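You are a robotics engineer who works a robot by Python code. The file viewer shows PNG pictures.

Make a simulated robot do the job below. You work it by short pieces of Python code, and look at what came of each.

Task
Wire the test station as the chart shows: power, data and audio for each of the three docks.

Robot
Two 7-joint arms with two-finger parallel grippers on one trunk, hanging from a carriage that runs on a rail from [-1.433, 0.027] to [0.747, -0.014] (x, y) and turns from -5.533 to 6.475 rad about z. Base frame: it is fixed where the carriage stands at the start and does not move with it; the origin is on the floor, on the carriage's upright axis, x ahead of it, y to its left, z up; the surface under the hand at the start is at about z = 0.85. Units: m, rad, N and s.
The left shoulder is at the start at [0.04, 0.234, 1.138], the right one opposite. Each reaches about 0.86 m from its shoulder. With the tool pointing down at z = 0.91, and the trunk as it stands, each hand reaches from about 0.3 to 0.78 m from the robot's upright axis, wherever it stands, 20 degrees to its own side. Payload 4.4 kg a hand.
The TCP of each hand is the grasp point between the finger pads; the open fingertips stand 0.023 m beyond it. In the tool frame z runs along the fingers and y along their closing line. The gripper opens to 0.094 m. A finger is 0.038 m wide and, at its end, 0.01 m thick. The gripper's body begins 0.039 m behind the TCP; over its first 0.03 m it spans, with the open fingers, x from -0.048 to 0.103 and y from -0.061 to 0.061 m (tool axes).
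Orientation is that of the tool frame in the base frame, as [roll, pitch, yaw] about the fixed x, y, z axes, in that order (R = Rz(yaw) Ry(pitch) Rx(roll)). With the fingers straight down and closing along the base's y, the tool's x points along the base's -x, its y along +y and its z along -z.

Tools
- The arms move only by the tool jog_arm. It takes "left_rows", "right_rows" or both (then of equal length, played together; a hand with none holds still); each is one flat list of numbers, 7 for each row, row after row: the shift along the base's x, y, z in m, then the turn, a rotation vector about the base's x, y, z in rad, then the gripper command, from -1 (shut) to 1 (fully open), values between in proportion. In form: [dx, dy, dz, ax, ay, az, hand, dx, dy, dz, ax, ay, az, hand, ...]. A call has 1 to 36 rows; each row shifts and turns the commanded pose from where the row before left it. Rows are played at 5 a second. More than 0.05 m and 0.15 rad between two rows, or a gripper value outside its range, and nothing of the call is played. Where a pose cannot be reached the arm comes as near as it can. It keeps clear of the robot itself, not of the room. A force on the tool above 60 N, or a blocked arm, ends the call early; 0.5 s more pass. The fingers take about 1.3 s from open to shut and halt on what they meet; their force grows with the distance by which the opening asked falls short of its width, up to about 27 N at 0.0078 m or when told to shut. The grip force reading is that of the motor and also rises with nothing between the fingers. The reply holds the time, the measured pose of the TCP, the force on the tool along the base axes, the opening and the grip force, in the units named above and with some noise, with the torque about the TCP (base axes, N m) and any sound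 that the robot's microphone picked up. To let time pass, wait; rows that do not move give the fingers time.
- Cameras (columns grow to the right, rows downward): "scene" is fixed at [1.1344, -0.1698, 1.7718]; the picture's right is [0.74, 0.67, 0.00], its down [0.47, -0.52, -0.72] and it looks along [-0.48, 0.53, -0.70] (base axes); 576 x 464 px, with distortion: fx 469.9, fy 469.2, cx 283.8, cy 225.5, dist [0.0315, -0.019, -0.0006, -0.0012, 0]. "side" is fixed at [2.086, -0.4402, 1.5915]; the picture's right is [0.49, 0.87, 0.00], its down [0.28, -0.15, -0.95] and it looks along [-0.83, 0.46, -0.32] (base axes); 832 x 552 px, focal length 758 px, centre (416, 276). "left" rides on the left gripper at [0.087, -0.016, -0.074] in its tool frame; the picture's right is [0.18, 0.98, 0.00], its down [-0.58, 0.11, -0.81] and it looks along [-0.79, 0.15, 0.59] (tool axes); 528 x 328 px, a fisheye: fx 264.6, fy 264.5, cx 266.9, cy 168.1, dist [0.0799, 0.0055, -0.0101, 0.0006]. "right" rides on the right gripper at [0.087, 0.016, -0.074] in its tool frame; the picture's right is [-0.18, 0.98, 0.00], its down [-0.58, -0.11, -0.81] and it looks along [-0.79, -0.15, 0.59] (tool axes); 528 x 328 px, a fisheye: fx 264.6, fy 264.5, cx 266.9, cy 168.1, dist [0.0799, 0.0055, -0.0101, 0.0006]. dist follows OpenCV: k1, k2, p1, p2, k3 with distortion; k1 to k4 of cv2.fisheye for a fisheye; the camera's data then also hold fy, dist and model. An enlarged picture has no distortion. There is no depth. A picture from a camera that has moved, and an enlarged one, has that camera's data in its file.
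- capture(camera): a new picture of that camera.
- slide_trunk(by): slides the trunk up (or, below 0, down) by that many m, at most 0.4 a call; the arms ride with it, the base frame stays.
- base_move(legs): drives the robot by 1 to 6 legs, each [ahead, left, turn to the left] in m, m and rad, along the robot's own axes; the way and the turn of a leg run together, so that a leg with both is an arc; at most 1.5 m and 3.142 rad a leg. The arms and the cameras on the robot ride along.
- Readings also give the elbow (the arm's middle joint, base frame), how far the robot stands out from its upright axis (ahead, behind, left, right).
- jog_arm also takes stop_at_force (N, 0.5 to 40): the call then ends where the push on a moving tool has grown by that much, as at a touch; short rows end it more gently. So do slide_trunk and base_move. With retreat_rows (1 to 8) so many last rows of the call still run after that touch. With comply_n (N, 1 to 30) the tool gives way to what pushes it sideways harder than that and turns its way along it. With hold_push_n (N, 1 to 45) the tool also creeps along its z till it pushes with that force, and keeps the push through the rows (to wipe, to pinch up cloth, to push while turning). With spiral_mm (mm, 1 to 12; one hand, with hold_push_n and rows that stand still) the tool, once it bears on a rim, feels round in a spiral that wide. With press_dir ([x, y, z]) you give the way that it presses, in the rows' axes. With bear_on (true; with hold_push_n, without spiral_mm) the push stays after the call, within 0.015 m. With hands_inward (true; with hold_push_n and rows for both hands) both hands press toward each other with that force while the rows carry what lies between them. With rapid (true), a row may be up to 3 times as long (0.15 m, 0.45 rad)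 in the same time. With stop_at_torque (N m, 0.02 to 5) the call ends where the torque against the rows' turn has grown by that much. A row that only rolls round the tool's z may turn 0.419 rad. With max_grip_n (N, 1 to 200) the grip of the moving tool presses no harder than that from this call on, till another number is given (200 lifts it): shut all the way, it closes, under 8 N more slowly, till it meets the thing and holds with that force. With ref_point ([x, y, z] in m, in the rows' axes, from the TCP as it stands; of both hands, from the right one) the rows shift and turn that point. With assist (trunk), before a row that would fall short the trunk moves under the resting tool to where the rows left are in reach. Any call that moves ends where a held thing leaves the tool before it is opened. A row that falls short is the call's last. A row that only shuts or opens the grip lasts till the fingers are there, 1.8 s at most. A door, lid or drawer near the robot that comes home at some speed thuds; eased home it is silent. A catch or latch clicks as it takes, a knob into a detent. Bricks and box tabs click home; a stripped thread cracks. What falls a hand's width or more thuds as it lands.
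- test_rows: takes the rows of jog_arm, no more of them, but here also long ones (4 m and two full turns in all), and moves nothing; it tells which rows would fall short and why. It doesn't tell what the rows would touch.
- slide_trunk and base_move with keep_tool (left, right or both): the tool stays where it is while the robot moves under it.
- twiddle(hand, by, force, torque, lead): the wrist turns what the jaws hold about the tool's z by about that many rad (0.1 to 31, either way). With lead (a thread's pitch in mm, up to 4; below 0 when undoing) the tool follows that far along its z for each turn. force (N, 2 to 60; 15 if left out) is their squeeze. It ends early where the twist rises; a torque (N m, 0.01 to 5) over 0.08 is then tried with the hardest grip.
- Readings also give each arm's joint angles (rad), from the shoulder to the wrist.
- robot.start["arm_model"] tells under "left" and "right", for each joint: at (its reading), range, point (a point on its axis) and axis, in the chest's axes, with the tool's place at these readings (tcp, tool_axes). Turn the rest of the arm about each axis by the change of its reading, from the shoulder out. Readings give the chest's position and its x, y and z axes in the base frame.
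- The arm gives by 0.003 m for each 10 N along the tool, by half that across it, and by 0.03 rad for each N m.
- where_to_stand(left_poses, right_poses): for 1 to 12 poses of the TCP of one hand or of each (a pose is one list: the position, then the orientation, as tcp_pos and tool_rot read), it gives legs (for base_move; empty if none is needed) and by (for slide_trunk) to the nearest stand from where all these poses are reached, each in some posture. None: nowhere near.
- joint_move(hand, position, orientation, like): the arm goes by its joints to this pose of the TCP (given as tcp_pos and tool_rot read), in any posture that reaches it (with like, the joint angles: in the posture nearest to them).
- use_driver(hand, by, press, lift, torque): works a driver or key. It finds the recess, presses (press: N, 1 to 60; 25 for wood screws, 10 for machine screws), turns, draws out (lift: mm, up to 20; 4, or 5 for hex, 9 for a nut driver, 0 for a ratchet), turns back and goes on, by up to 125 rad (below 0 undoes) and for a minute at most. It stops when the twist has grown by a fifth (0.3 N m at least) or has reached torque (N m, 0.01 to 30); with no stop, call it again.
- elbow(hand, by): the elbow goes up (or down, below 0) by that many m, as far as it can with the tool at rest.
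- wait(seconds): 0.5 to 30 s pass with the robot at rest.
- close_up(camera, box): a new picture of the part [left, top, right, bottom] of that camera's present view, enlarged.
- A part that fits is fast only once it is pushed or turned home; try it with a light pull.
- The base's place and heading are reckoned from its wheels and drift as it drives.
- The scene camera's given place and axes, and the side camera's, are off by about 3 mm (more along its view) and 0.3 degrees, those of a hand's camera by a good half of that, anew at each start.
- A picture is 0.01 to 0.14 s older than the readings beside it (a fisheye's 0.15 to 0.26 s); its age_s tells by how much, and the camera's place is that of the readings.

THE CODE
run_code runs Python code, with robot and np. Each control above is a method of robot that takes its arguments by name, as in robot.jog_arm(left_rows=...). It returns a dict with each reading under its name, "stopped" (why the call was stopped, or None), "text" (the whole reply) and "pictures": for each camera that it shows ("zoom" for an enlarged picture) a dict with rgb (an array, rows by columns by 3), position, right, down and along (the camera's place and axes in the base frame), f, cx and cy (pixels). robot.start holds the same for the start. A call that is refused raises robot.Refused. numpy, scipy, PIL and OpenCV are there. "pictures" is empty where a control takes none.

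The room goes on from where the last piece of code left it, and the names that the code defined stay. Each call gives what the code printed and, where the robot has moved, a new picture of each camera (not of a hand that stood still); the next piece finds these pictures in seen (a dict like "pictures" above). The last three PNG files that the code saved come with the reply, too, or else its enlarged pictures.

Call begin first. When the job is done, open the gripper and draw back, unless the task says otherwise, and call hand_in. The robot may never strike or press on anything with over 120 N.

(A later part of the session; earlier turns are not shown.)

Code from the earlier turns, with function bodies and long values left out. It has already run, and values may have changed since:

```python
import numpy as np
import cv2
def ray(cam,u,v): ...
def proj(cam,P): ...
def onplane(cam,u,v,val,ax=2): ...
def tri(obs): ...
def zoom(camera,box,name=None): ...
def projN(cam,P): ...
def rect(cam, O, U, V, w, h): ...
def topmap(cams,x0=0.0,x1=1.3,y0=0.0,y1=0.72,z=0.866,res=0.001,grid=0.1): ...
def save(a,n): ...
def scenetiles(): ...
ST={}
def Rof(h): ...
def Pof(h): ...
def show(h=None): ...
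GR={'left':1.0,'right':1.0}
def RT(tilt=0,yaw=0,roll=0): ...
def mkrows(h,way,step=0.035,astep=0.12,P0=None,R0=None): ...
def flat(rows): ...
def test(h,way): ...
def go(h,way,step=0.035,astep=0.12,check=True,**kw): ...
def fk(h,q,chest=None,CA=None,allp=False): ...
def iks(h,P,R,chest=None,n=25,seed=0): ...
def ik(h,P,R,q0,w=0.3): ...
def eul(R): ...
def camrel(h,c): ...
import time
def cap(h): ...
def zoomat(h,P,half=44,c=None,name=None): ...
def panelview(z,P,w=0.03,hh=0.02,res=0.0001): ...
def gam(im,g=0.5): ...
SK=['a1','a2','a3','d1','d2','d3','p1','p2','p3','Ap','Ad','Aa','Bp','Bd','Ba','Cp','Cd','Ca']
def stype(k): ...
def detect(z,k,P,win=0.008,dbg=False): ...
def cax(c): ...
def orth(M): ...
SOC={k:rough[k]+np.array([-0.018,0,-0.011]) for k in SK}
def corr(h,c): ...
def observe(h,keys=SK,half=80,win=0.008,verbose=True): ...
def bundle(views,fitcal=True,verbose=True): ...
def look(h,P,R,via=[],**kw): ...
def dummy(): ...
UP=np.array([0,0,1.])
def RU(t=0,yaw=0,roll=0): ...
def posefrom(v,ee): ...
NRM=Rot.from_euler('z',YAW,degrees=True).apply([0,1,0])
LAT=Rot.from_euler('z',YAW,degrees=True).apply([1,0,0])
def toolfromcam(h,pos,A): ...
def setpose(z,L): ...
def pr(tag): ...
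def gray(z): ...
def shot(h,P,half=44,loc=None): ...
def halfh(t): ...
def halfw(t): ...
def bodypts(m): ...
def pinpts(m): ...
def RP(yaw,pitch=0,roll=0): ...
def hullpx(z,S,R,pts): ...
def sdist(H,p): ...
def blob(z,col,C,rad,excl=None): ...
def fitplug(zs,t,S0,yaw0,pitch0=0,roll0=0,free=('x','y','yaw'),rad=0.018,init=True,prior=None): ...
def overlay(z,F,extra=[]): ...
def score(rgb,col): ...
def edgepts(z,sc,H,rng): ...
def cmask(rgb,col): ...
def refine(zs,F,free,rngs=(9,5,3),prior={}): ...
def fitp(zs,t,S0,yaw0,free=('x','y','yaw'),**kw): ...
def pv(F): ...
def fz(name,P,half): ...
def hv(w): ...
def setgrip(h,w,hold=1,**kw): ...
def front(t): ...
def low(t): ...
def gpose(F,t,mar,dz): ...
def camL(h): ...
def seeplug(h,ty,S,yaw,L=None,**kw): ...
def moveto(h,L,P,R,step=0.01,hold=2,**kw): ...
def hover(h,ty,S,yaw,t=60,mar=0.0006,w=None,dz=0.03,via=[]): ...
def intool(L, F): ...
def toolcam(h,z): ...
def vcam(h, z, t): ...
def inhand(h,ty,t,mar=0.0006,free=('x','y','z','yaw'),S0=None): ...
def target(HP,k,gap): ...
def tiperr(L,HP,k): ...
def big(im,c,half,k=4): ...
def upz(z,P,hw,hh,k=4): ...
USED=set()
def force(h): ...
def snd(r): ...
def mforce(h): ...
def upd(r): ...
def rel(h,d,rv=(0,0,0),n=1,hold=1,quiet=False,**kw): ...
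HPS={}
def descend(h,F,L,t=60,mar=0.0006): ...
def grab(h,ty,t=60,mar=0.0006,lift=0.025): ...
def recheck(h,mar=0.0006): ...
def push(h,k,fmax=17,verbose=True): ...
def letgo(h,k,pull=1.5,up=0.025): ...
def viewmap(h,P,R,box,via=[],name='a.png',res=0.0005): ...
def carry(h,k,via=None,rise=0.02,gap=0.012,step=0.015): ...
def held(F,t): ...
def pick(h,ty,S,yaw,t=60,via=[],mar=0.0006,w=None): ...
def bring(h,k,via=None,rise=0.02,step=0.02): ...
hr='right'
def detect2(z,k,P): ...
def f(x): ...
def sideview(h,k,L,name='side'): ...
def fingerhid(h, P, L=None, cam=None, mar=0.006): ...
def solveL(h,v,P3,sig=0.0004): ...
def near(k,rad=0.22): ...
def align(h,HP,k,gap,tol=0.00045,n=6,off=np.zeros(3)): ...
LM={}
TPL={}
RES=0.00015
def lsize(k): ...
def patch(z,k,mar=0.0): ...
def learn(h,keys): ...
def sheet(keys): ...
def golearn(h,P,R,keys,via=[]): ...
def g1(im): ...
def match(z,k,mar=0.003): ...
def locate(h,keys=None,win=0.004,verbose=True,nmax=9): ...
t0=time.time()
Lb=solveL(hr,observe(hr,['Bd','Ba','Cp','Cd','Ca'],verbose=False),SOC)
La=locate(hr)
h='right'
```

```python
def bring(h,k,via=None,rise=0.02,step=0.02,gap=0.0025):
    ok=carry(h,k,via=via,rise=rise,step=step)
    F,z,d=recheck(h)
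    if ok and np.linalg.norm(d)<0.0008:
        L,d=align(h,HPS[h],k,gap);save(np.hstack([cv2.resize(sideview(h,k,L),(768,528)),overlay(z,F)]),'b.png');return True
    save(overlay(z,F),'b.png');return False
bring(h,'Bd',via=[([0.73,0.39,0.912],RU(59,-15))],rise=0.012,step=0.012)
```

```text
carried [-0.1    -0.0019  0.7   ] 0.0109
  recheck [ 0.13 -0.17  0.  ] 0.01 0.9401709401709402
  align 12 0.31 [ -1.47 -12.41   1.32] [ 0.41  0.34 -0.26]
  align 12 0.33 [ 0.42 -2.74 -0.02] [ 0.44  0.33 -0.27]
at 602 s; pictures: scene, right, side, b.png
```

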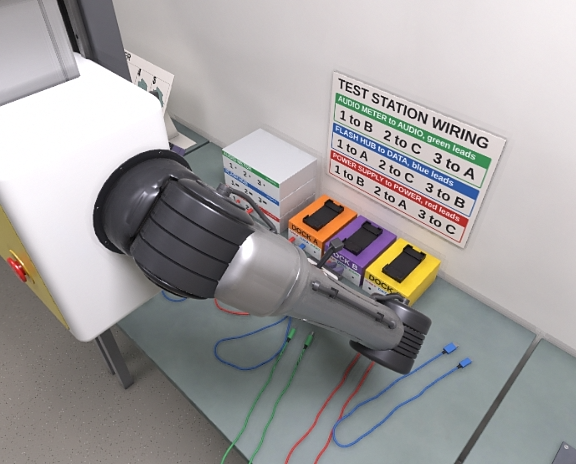

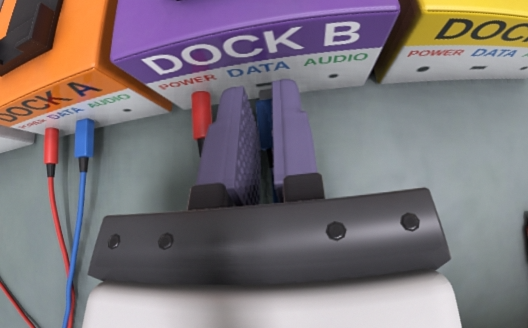

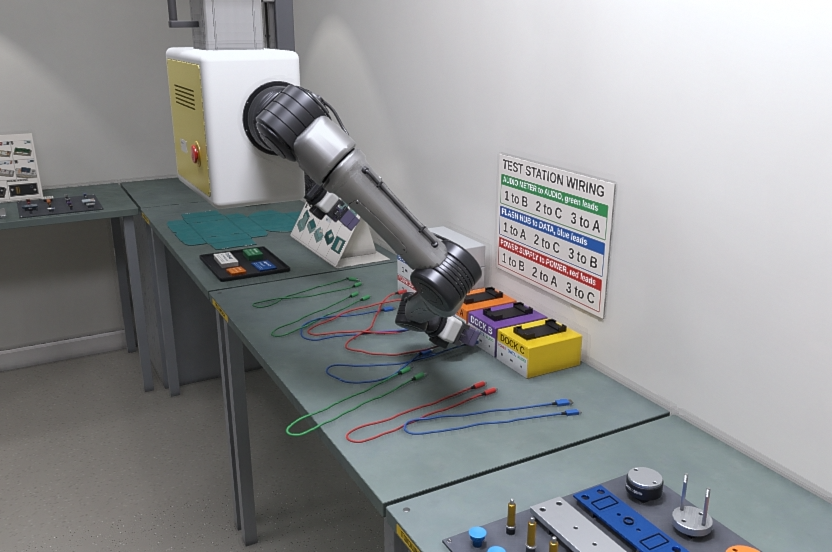

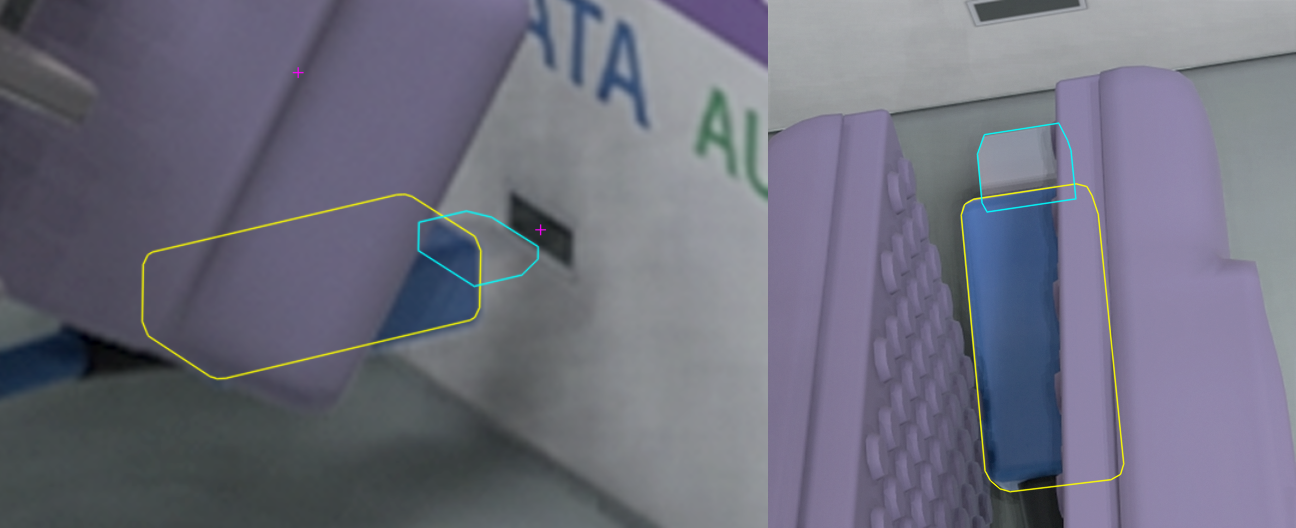

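```python
ZB={'left':0.0005,'right':-0.0001}
def grab(h,ty,t=60,mar=0.0006,lift=0.025):
    setgrip(h,0,hold=1);upd(robot.wait(seconds=0.5));print('  grip',ST[h+'_width'],ST[h+'_gripper_force'],force(h))
    Fa,za=inhand(h,ty,t,mar,free=('x','y','yaw'))
    rel(h,[0,0,lift],n=5,hold=2)
    Fb,zb=inhand(h,ty,t,mar,free=('x','y','yaw'));print('  closed',pv(Fa));print('  lifted',pv(Fb),force(h))
    HPS[h]=dict(S=RU(t).T@(Fb['S']+[0,0,ZB[h]]),R=RU(t).T@RP(Fb['yaw']*0.5),t=t,ty=ty,m=Fb['m'],S0=Fb['S'].copy())
    return np.hstack([overlay(za,Fa),overlay(zb,Fb)])
def recheck(h,mar=0.0006):
    HP=HPS[h];F,z=inhand(h,HP['ty'],HP['t'],mar,free=('x','y','yaw'),S0=HP['S0']);d=F['S']-HP['S0'];print('  recheck',np.round(d*1000,2),round(F['yaw'],2),round(F['inl'],2));return F,z,d
HPS[h]['S']=HPS[h]['S']+RU(59).T@np.array([0,0,-0.0006])
L,d=align(h,HPS[h],'Bd',0.0025);im=sideview(h,'Bd',L)
ok=push(h,'Bd',verbose=False)
if ok: save(np.hstack([cv2.resize(im,(768,528)),letgo(h,'Bd')]),'b.png');viewmap(h,[0.74,0.39,1.03],RU(30),(0.45,1.05,0.15,0.53),via=[(Pof(h)+[0,-0.04,0.05],None)])
else: save(im,'a.png')
```

```text
align 12 0.33 [ 0.43 -2.73 -0.62] [ 0.44  0.33 -0.27]
  align 12 0.44 [ 0.26 -2.67 -1.33] [ 0.42  0.32 -0.29]
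  align 12 0.47 [ 0.28 -2.72 -0.36] [ 0.39  0.34 -0.25]
  align 12 0.37 [ 0.18 -2.91  0.53] [ 0.36  0.34 -0.26]
  align 12 0.33 [-1.14 -2.62 -0.49] [ 0.4   0.33 -0.26]
  align 12 0.37 [ 0.28 -2.88  0.47] [ 0.37  0.34 -0.25]
  align 12 0.39 [ 0.17 -2.82  0.47] [ 0.37  0.34 -0.25]
  push 4 [ 0.5 -6.7  2.2] [-0.4   1.98 -0.26]
  push 5 [ 1.5 -7.9  3.3] [-0.57  2.78 -0.29]
  push 6 [ 1.1 -9.4  1.8] [-0.6   3.07 -0.3 ]
  push 7 [  1.9 -11.1   3. ] [-0.46  3.76 -0.33]
   >> ['heard: snap'] t 619.9
  push 8 [  1.  -11.7   2.8] [-0.39  4.27 -0.41]
  push 9 [  0.4 -12.1   0.8] [-0.37  7.21 -0.39]
  push 10 [  1.1 -15.    2.3] [-0.38  7.24 -0.44]
  pull [-1.1185  2.0394 -3.99  ]
  seated Bd 12 x=721.18 y=505.67 z=872.63 yaw=-1.05 pitch=0.00 roll=0.00 L=26.00 w=11.90 h=7.60 inl 0.96 n 211 [-0.14  0.35  0.  ]
at 635 s; pictures: scene, right, side, b.png, a.png
```

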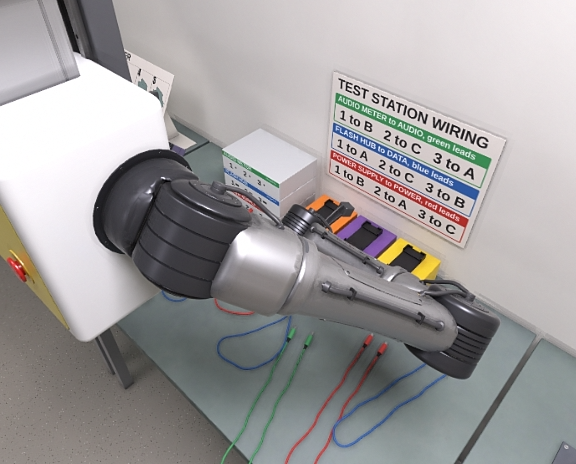

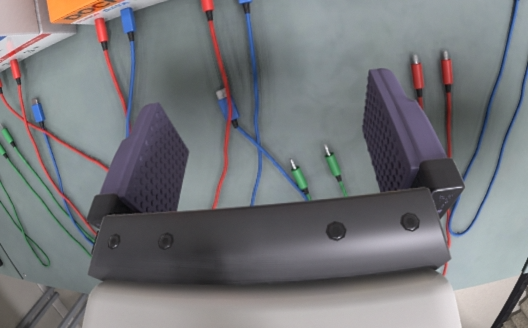

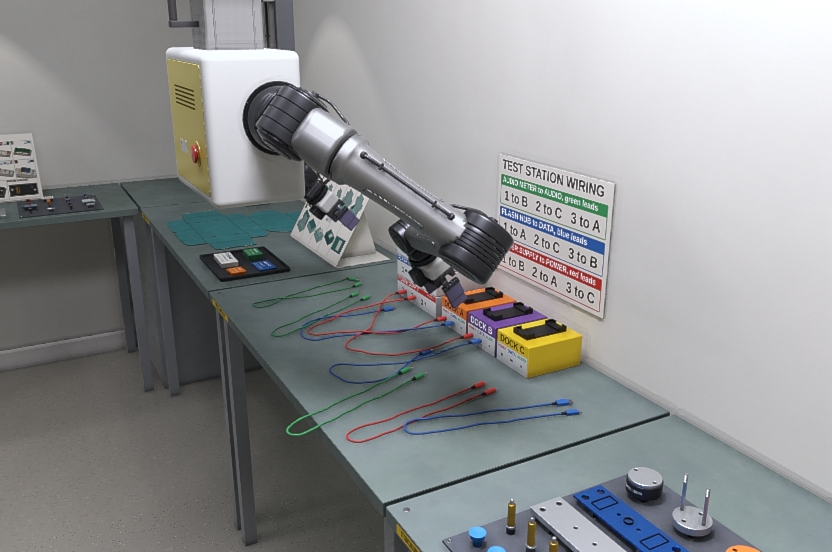

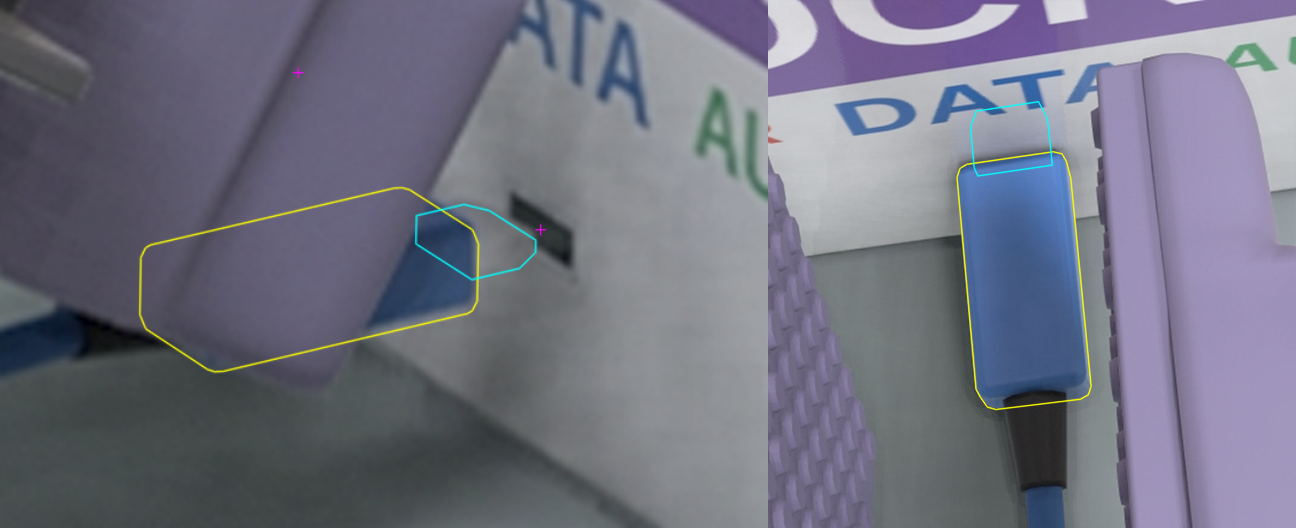

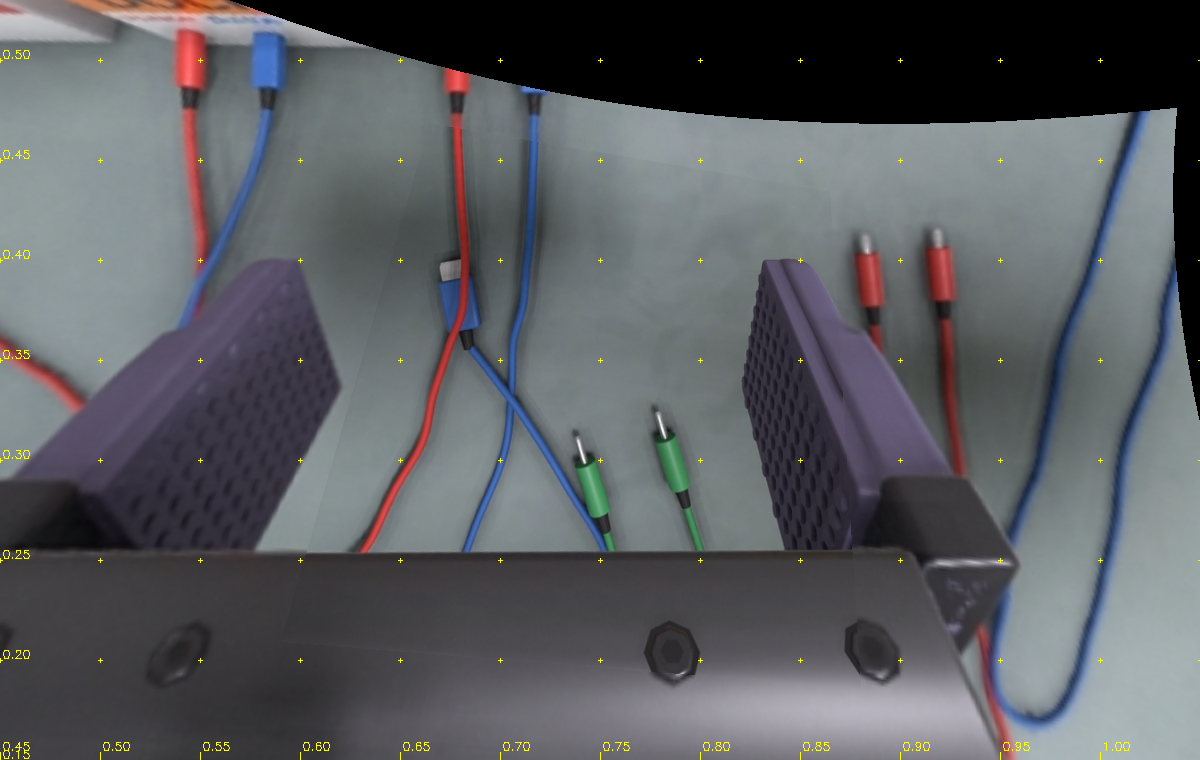

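```python
ZB['right']=0.0002
align.__defaults__=(0.00055,5,np.zeros(3))
viewmap(h,[0.82,0.20,0.99],RU(15,10),(0.6,1.05,-0.1,0.30),via=[([0.80,0.32,1.02],RU(20))]);show(h)
```

```text
right [0.8195 0.2011 0.99  ] [ 3.134 -0.259  1.742] F [-0.6, -0.4, 0.3] w 0.0937 g 0.0 q [0.651, 1.025, -1.799, 2.436, 0.197, -1.342, -1.662] el [1.1392, 0.155, 1.2428]
t 637.6 stopped None
at 638 s; pictures: scene, right, side, a.png
```

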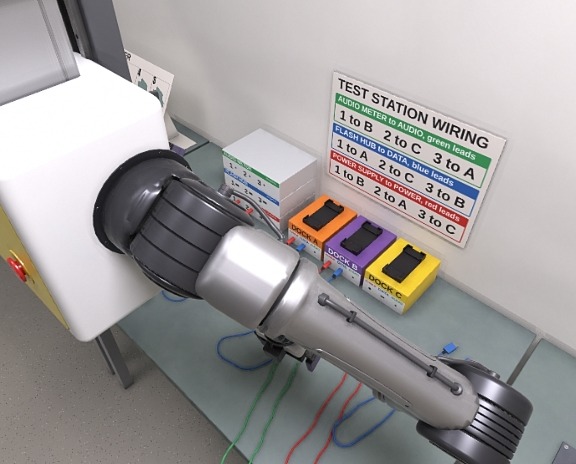

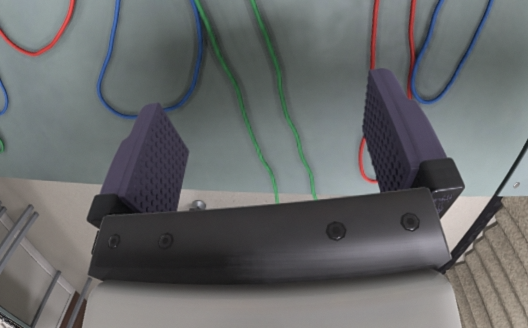

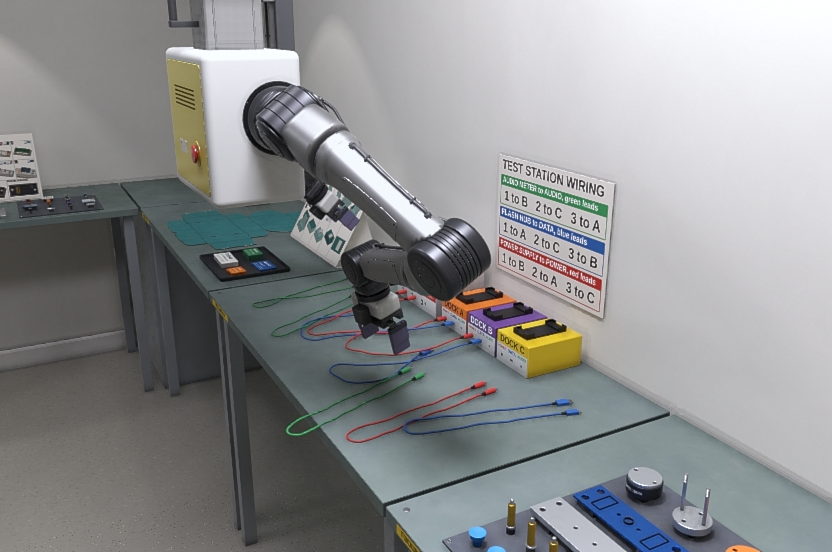

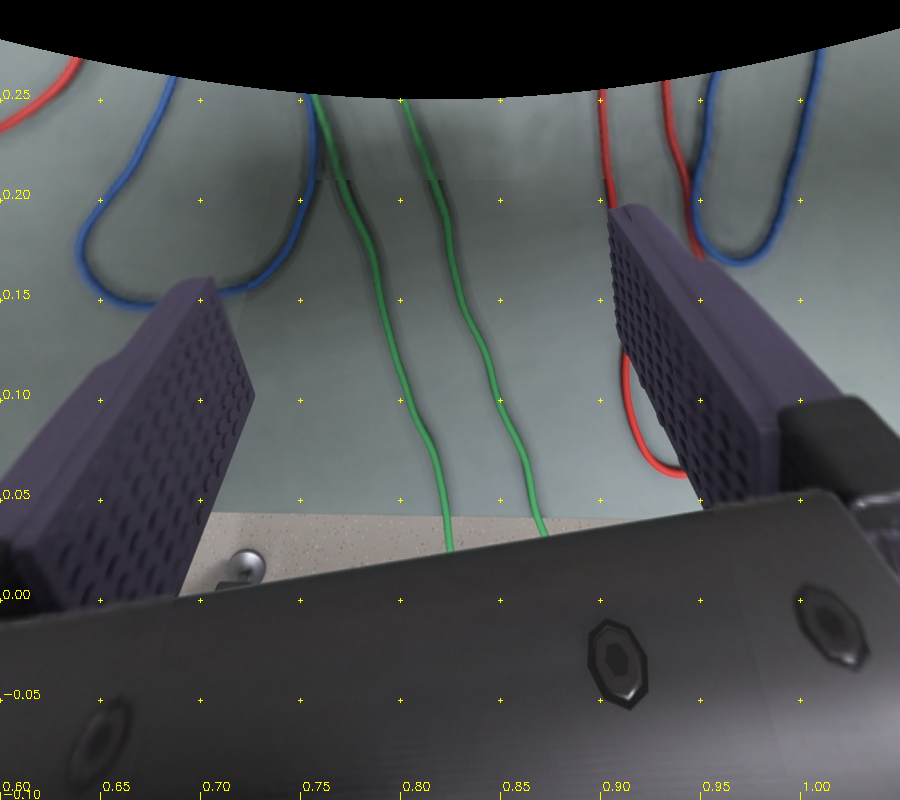

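```python
def pinch(h,x,y,yaw,w=0.022,via=[]):
    GR[h]=hv(w);R=RU(0,yaw);go(h,via+[([x,y,0.90],R)]);upd(robot.wait(seconds=0.8))
    L=camL(h);moveto(h,L,np.array([x,y,0.879]),R)
    r=rel(h,[0,0,-0.012],n=20,hold=0,stop_at_force=3,quiet=True);upd(robot.wait(seconds=0.5));zc=(Pof(h)[2]+camL(h)['P'][2])/2-0.873
    print('touch',bool(r['stopped']),round(zc*1000,1),Pof(h))
    setgrip(h,0.0004,hold=1);upd(robot.wait(seconds=0.5));print('width',ST[h+'_width']);return ST[h+'_width']>0.002
print(test(h,[([0.85,0.12,0.93],RU(5,15)),([0.863,0.064,0.874],RU(0,15)),([0.87,0.12,0.95],RU(0,15)),([0.9,0.25,1.0],RU(0,15)),([0.9,0.37,1.12],RU(-5,10)),([0.9,0.39,1.37],RU(-10,10)),([1.08,0.42,1.37],RU(-10,0))])[:300])
if pinch(h,0.863,0.064,15,via=[([0.85,0.12,0.93],RU(5,15))]):
    rel(h,[0,0.01,0.04],n=6,hold=2);show(h)
dummy()
```

```text
every row is in reach
touch True 0.5 [0.8628 0.0656 0.8742]
width 0.0032
right [0.8641 0.0755 0.9131] [3.141 0.004 1.836] F [-0.2, 0.3, 0.2] w 0.0032 g 27.3 q [0.483, 1.068, -1.976, 2.29, 0.136, -1.168, -1.703] el [1.15, 0.1137, 1.2344]
t 647.7 stopped None
at 648 s; pictures: scene, right, side
```

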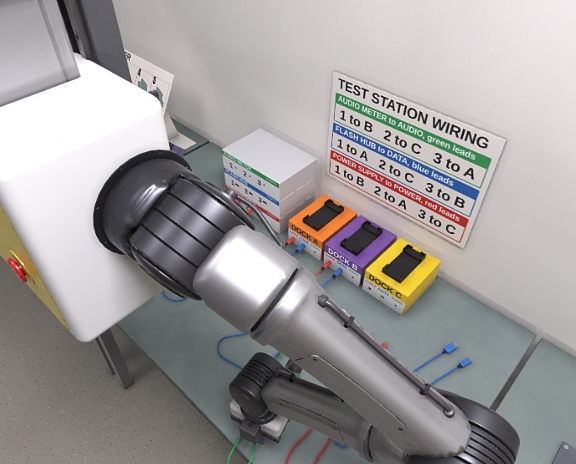

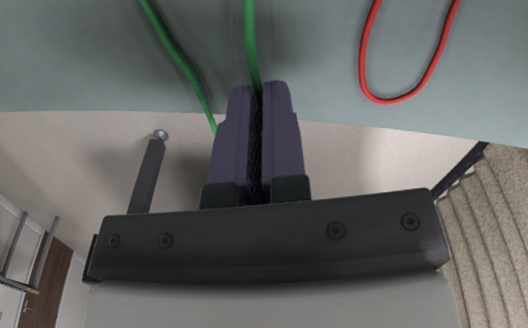

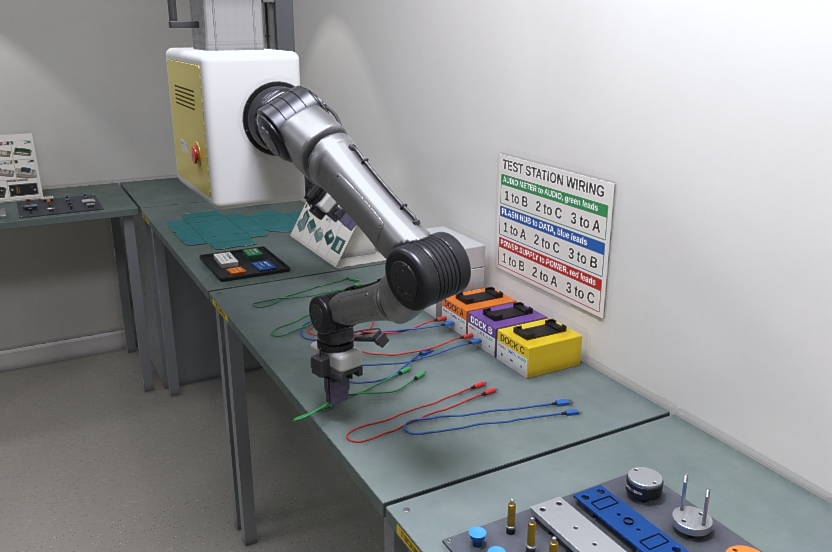

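```python
w=[([0.88,0.12,0.95],RU(0,15)),([0.91,0.23,1.02],RU(-5,15)),([0.90,0.33,1.13],RU(-10,10)),([0.88,0.36,1.30],RU(-15,10)),([0.88,0.37,1.40],RU(-15,5))]
t=test(h,w);print(t[:300])
go(h,w,step=0.012,stop_at_force=4);upd(robot.wait(seconds=1));show(h)
zs=fz('side',[0.85,0.3,1.0],170);save(zs['rgb'],'a.png')
```

```text
every row is in reach
right [0.8806 0.369  1.3995] [3.136 0.26  1.656] F [-0.1, -0.4, -0.1] w 0.0032 g 26.6 q [1.84, 1.035, -1.482, 2.086, 2.079, -1.918, -2.086] el [1.1422, 0.2338, 1.4801]
t 674.8 stopped None
at 675 s; pictures: scene, right, side, a.png
```

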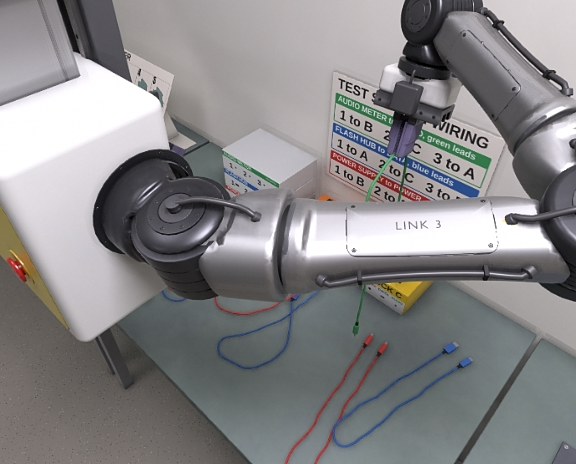

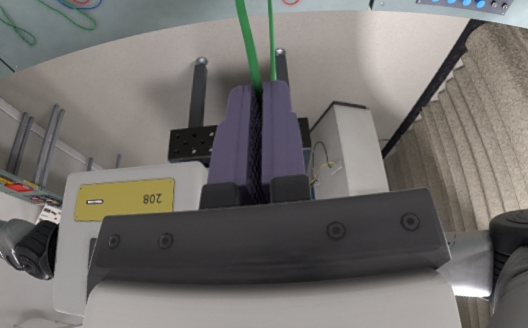

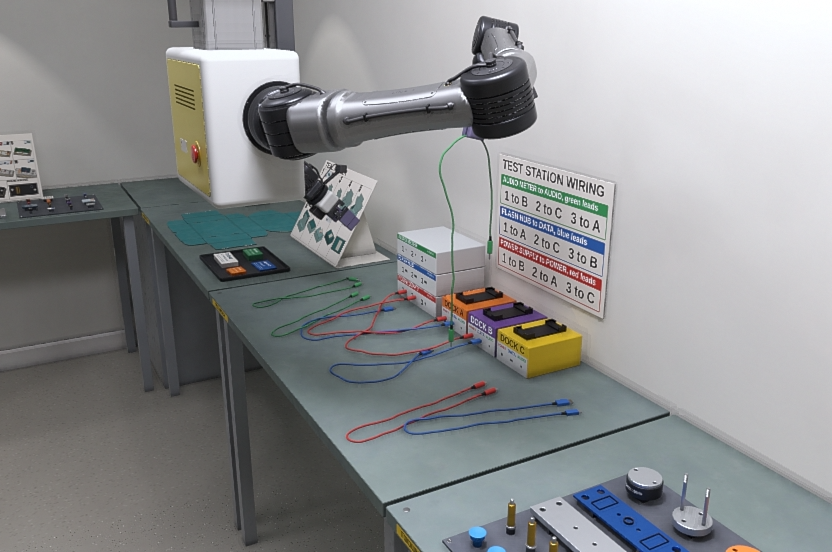

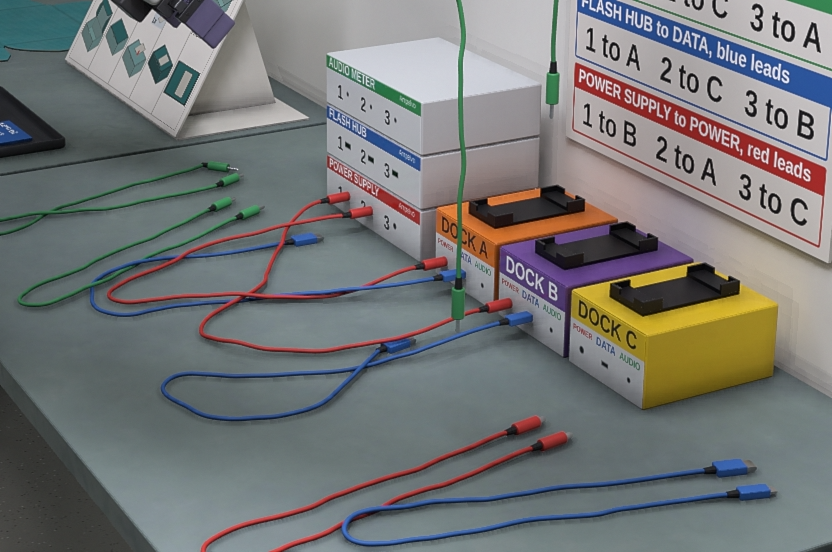

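```python
w=[([1.10,0.42,1.40],RU(-15,0)),([1.11,0.485,1.36],RU(-12,0))]
w2=[([1.11,0.47,1.325],RU(-12,0)),([1.115,0.43,1.28],RU(-12,0)),([1.135,0.37,1.16],RU(-10,0)),([1.135,0.31,1.09],RU(-10,0)),([1.12,0.22,0.97],RU(-8,-3)),([1.10,0.16,0.885],RU(0,-5))]
t=test(h,w+w2);print(t[:300])
if 'every' in t:
    go(h,w,step=0.012);upd(robot.wait(seconds=3));go(h,w2,step=0.012);upd(robot.wait(seconds=0.6));show(h)
    r=rel(h,[0,0,-0.008],n=8,hold=0,stop_at_force=3,quiet=True)
    setgrip(h,0.025);upd(robot.wait(seconds=0.5));rel(h,[0,0,0.08],n=5)
    viewmap(h,[1.04,0.44,1.06],RU(30),(0.8,1.3,0.15,0.58),via=[([1.08,0.30,1.0],RU(15))]);
```

```text
every row is in reach
right [1.1028 0.1584 0.8867] [-3.138  0.001  1.482] F [-0.6, 0.3, 0.0] w 0.0032 g 27.0 q [0.916, 1.407, -2.217, 1.836, 0.67, -0.45, -2.004] el [1.1998, 0.0796, 1.3514]
t 695.8 stopped None
at 704 s; pictures: scene, right, side, a.png
```

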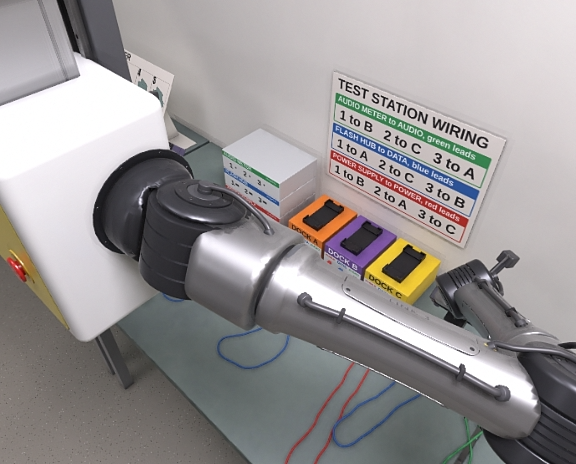

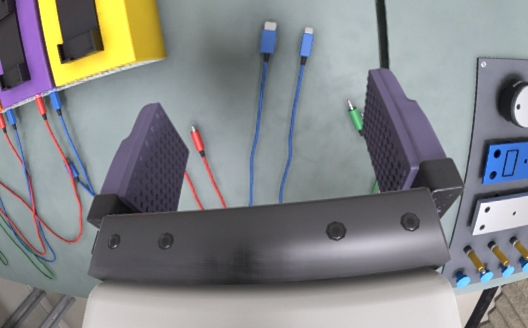

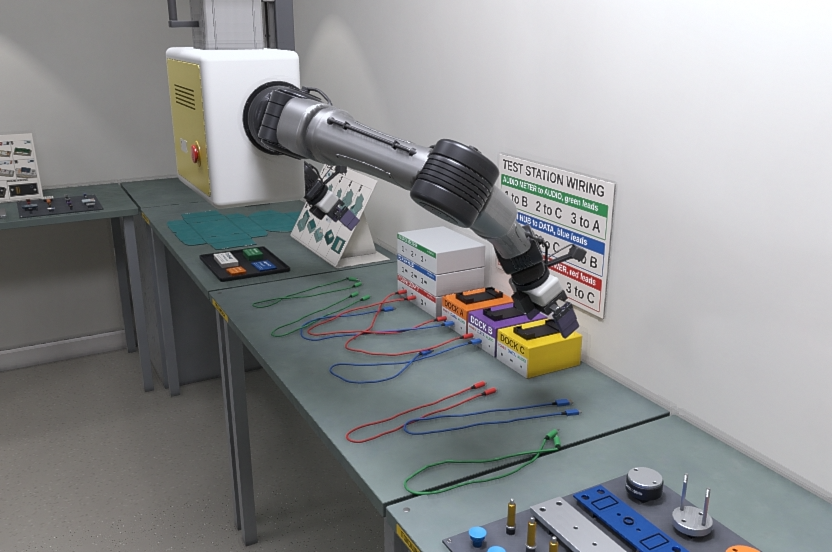

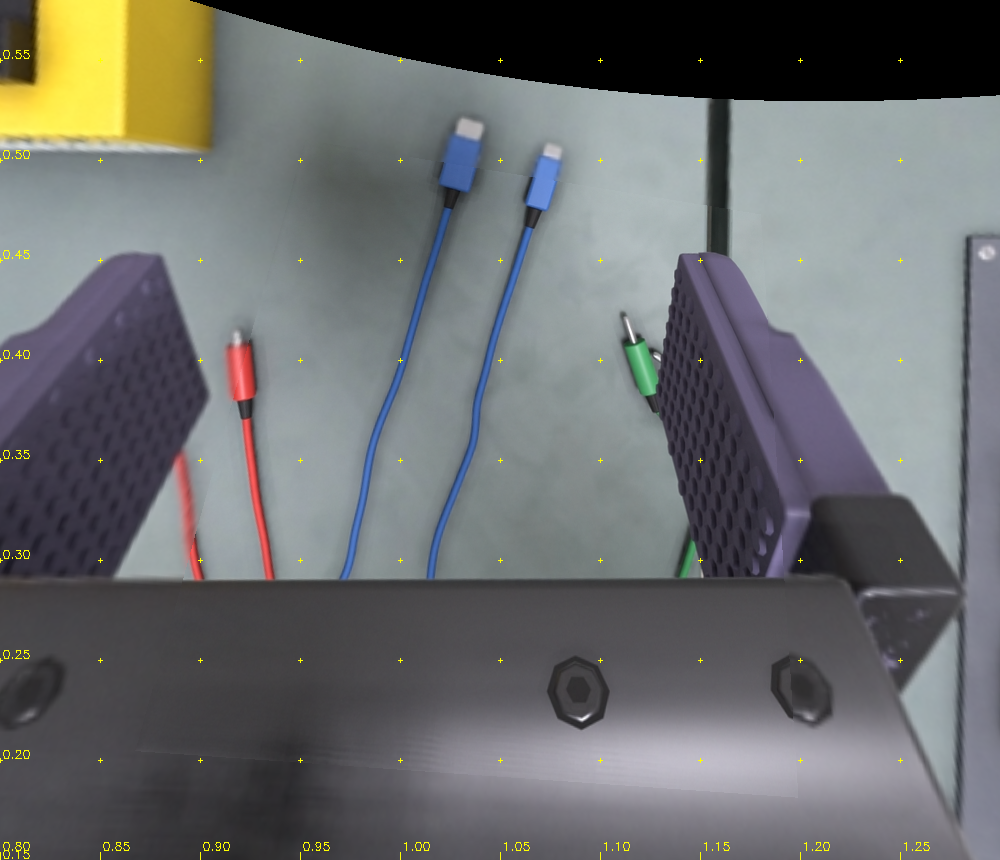

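```python
viewmap(h,[0.70,0.36,0.99],RU(25),(0.5,0.85,0.15,0.47),via=[([0.90,0.40,1.04],RU(30))],res=0.0004);
```

```text
at 708 s; pictures: scene, right, side, a.png
```

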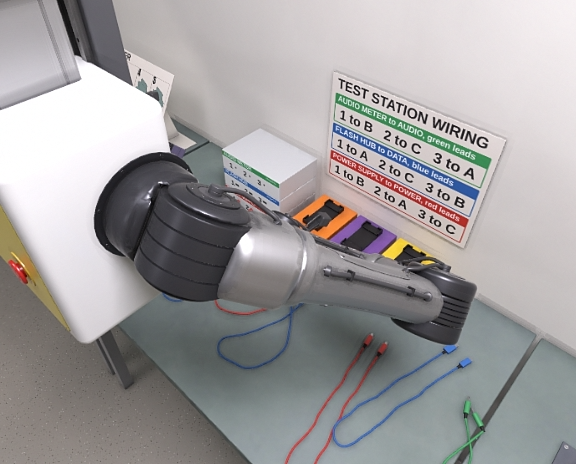

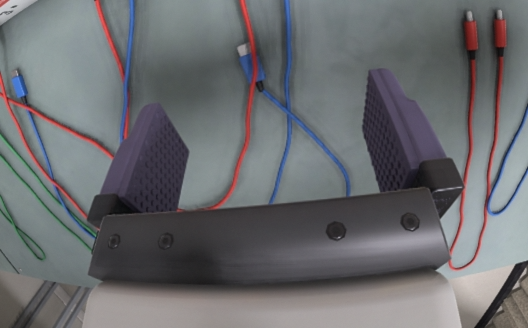

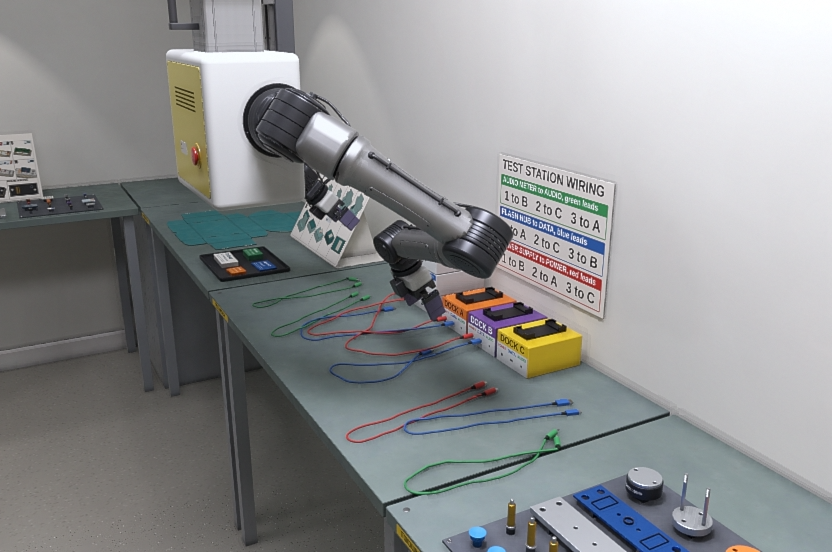

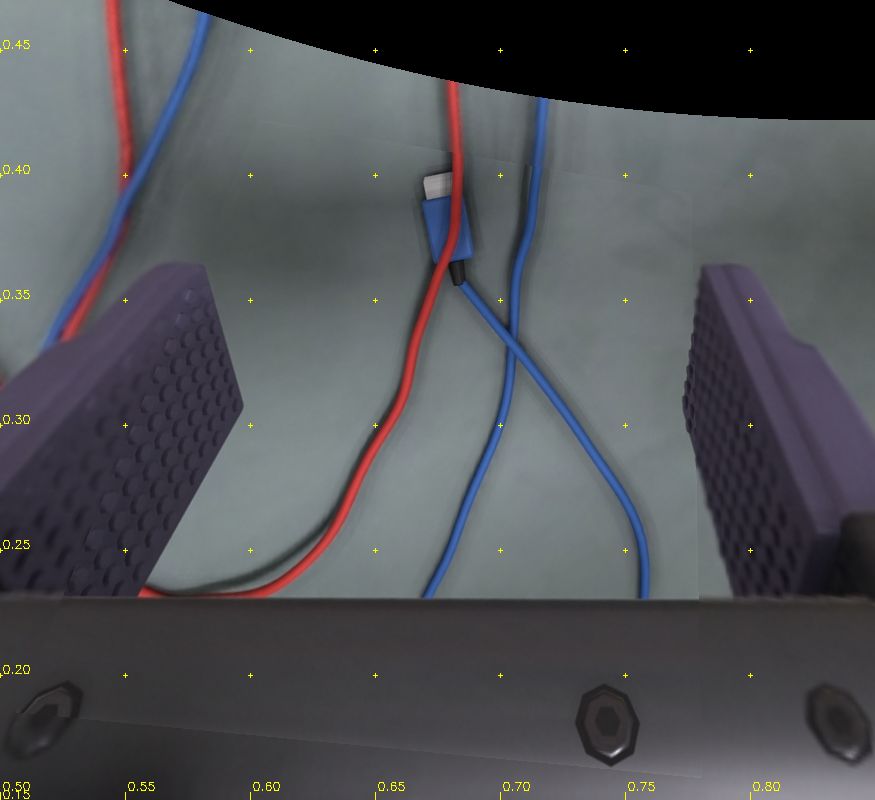

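```python
if pinch(h,0.738,0.289,35,w=0.018,via=[([0.735,0.30,0.94],RU(5,30))]):
    go(h,[([0.745,0.28,0.885],RU(0,35)),([0.77,0.245,0.91],RU(0,35)),([0.75,0.28,1.0],RU(-10,30))],step=0.006,stop_at_force=3);upd(robot.wait(seconds=1));show(h)
zs=fz('side',[0.70,0.33,0.92],90);save(zs['rgb'],'a.png')
```

```text
touch True 0.0 [0.7391 0.2904 0.8724]
width 0.0031
right [0.7491 0.2786 1.0009] [3.134 0.171 2.098] F [0.6, 1.2, -0.3] w 0.0031 g 27.0 q [1.148, 0.651, -1.967, 2.149, 1.056, -1.337, -2.04] el [1.039, 0.3088, 1.2781]
t 724.4 stopped None
at 724 s; pictures: scene, right, side, a.png
```

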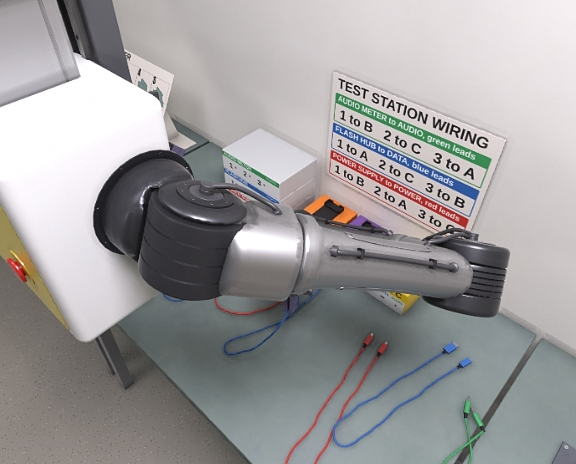

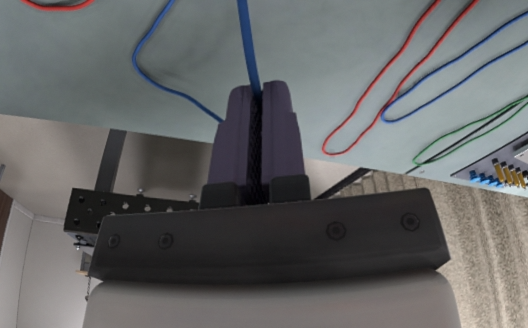

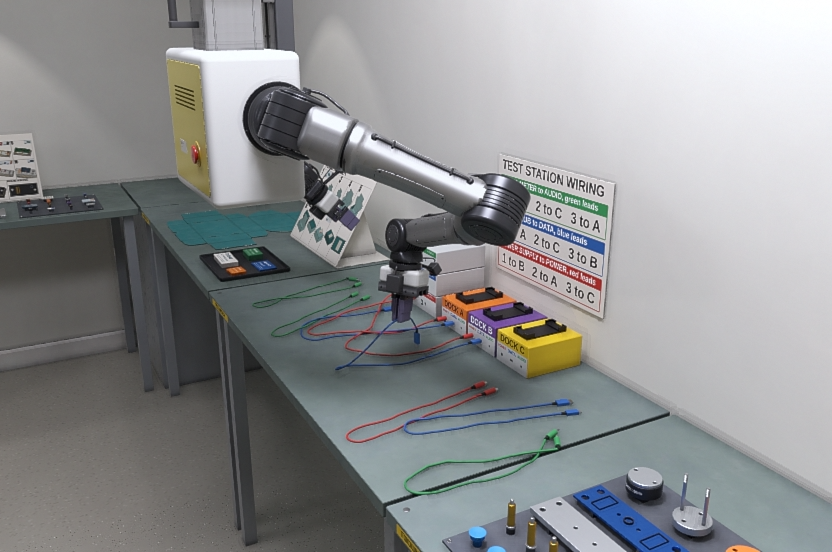

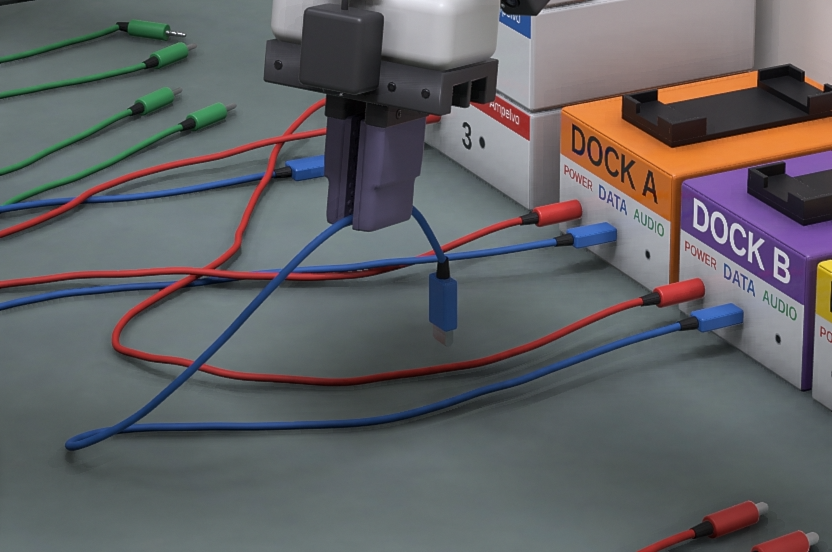

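```python
w=[([0.70,0.31,1.01],RU(-10,22)),([0.625,0.36,1.0],RU(-8,10))]
w2=[([0.625,0.36,0.965],RU(-6,10)),([0.628,0.335,0.945],RU(-4,10)),([0.632,0.31,0.91],RU(0,10)),([0.633,0.303,0.886],RU(0,10))]
print(test(h,w+w2)[:200]);go(h,w,step=0.008);upd(robot.wait(seconds=2));go(h,w2,step=0.005);upd(robot.wait(seconds=0.6))
setgrip(h,0.016);upd(robot.wait(seconds=0.5));rel(h,[0,0,0.06],n=5)
viewmap(h,[0.64,0.40,1.0],RU(30),(0.45,0.82,0.2,0.5),res=0.0004);
```

```text
every row is in reach
at 748 s; pictures: scene, right, side, a.png
```

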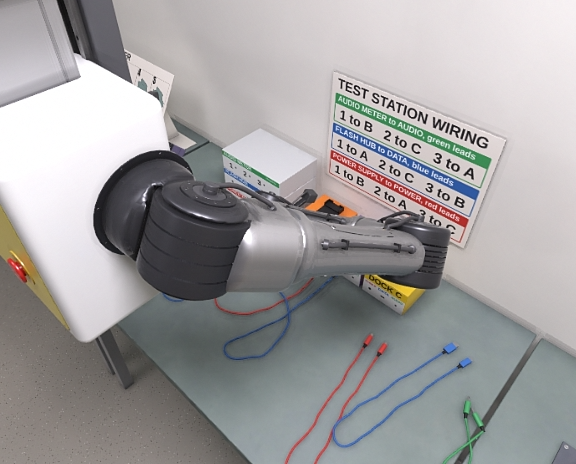

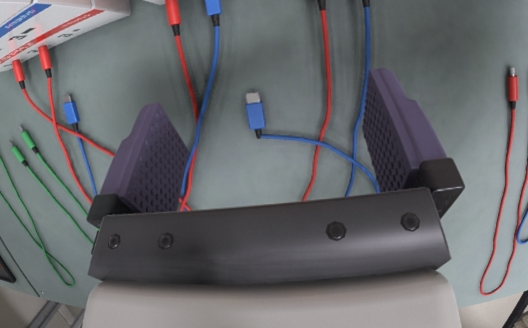

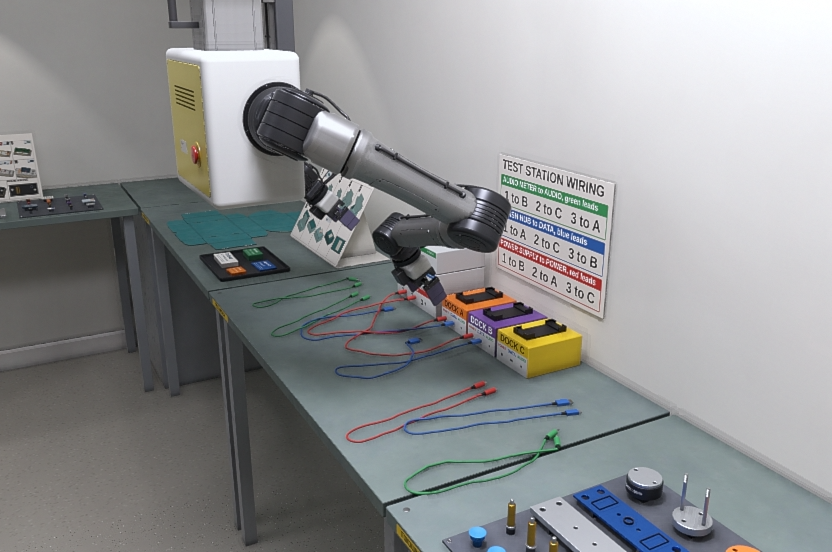

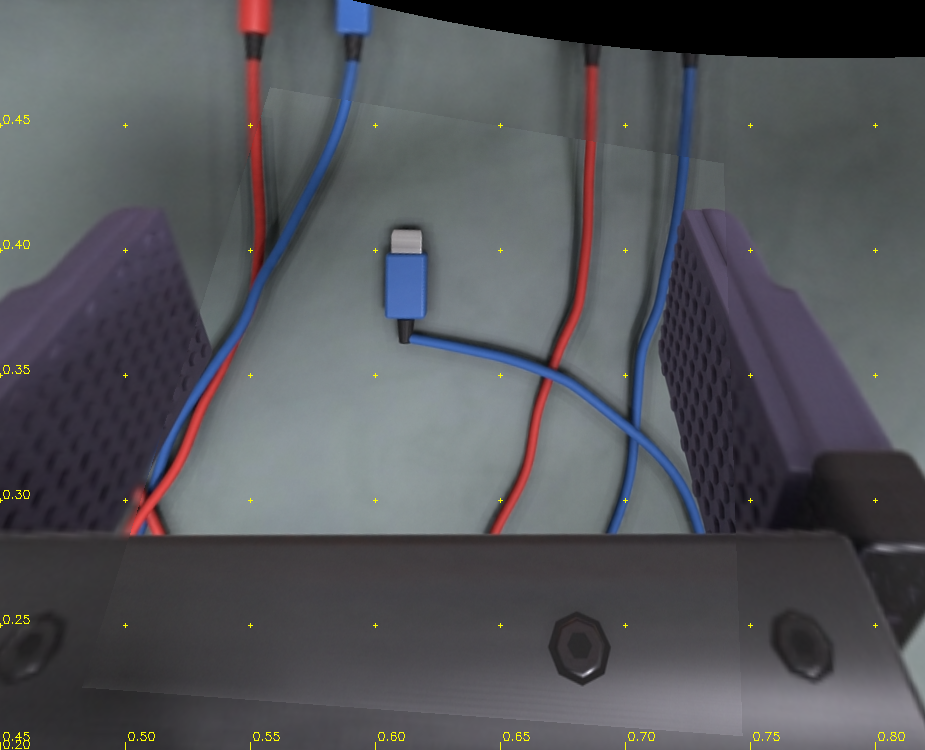

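```python
print(test(h,[([0.88,0.38,0.96],RU(60)),([0.8,0.40,1.04],RU(60)),([0.46,0.43,1.02],RU(60)),([0.452,0.46,0.897],RU(60,-1)),([0.452,0.484,0.897],RU(60,-1))])[:400])
print(test(h,[([0.88,0.38,0.96],RU(60)),([0.8,0.40,1.06],RU(60)),([0.41,0.43,1.04],RU(60)),([0.397,0.46,0.96],RU(60,-1)),([0.397,0.485,0.96],RU(60,-1)),([0.397,0.46,1.02],RU(60,-1)),([0.397,0.485,1.02],RU(60,-1))])[:400])
pick(h,'p',[0.883,0.405],3,via=[([0.85,0.38,0.98],RU(55))])
```

```text
every row is in reach
every row is in reach
x=884.34 y=403.74 z=855.50 yaw=7.39 pitch=0.00 roll=0.00 r=5.50 L=26.00 inl 0.96 n 207
  low x=883.41 y=405.15 z=855.50 yaw=7.43 pitch=0.00 roll=0.00 r=5.50 L=26.00 inl 0.96 n 240 [ -1.08  32.2  -27.09] 0.18
  low x=885.13 y=403.59 z=855.50 yaw=7.68 pitch=0.00 roll=0.00 r=5.50 L=26.00 inl 0.98 n 244 [  0.77  29.32 -26.1 ] -0.14
  touch True corner over table -0.3 mm F [ 0.2     0.0038 -0.3   ] x=1.22 y=28.73 z=-22.45 yaw=-0.36 pitch=0.00 roll=0.00 r=5.50 L=26.00 inl 0.98 n 248
NOT GRABBED
at 756 s; pictures: scene, right, side, a.png
```

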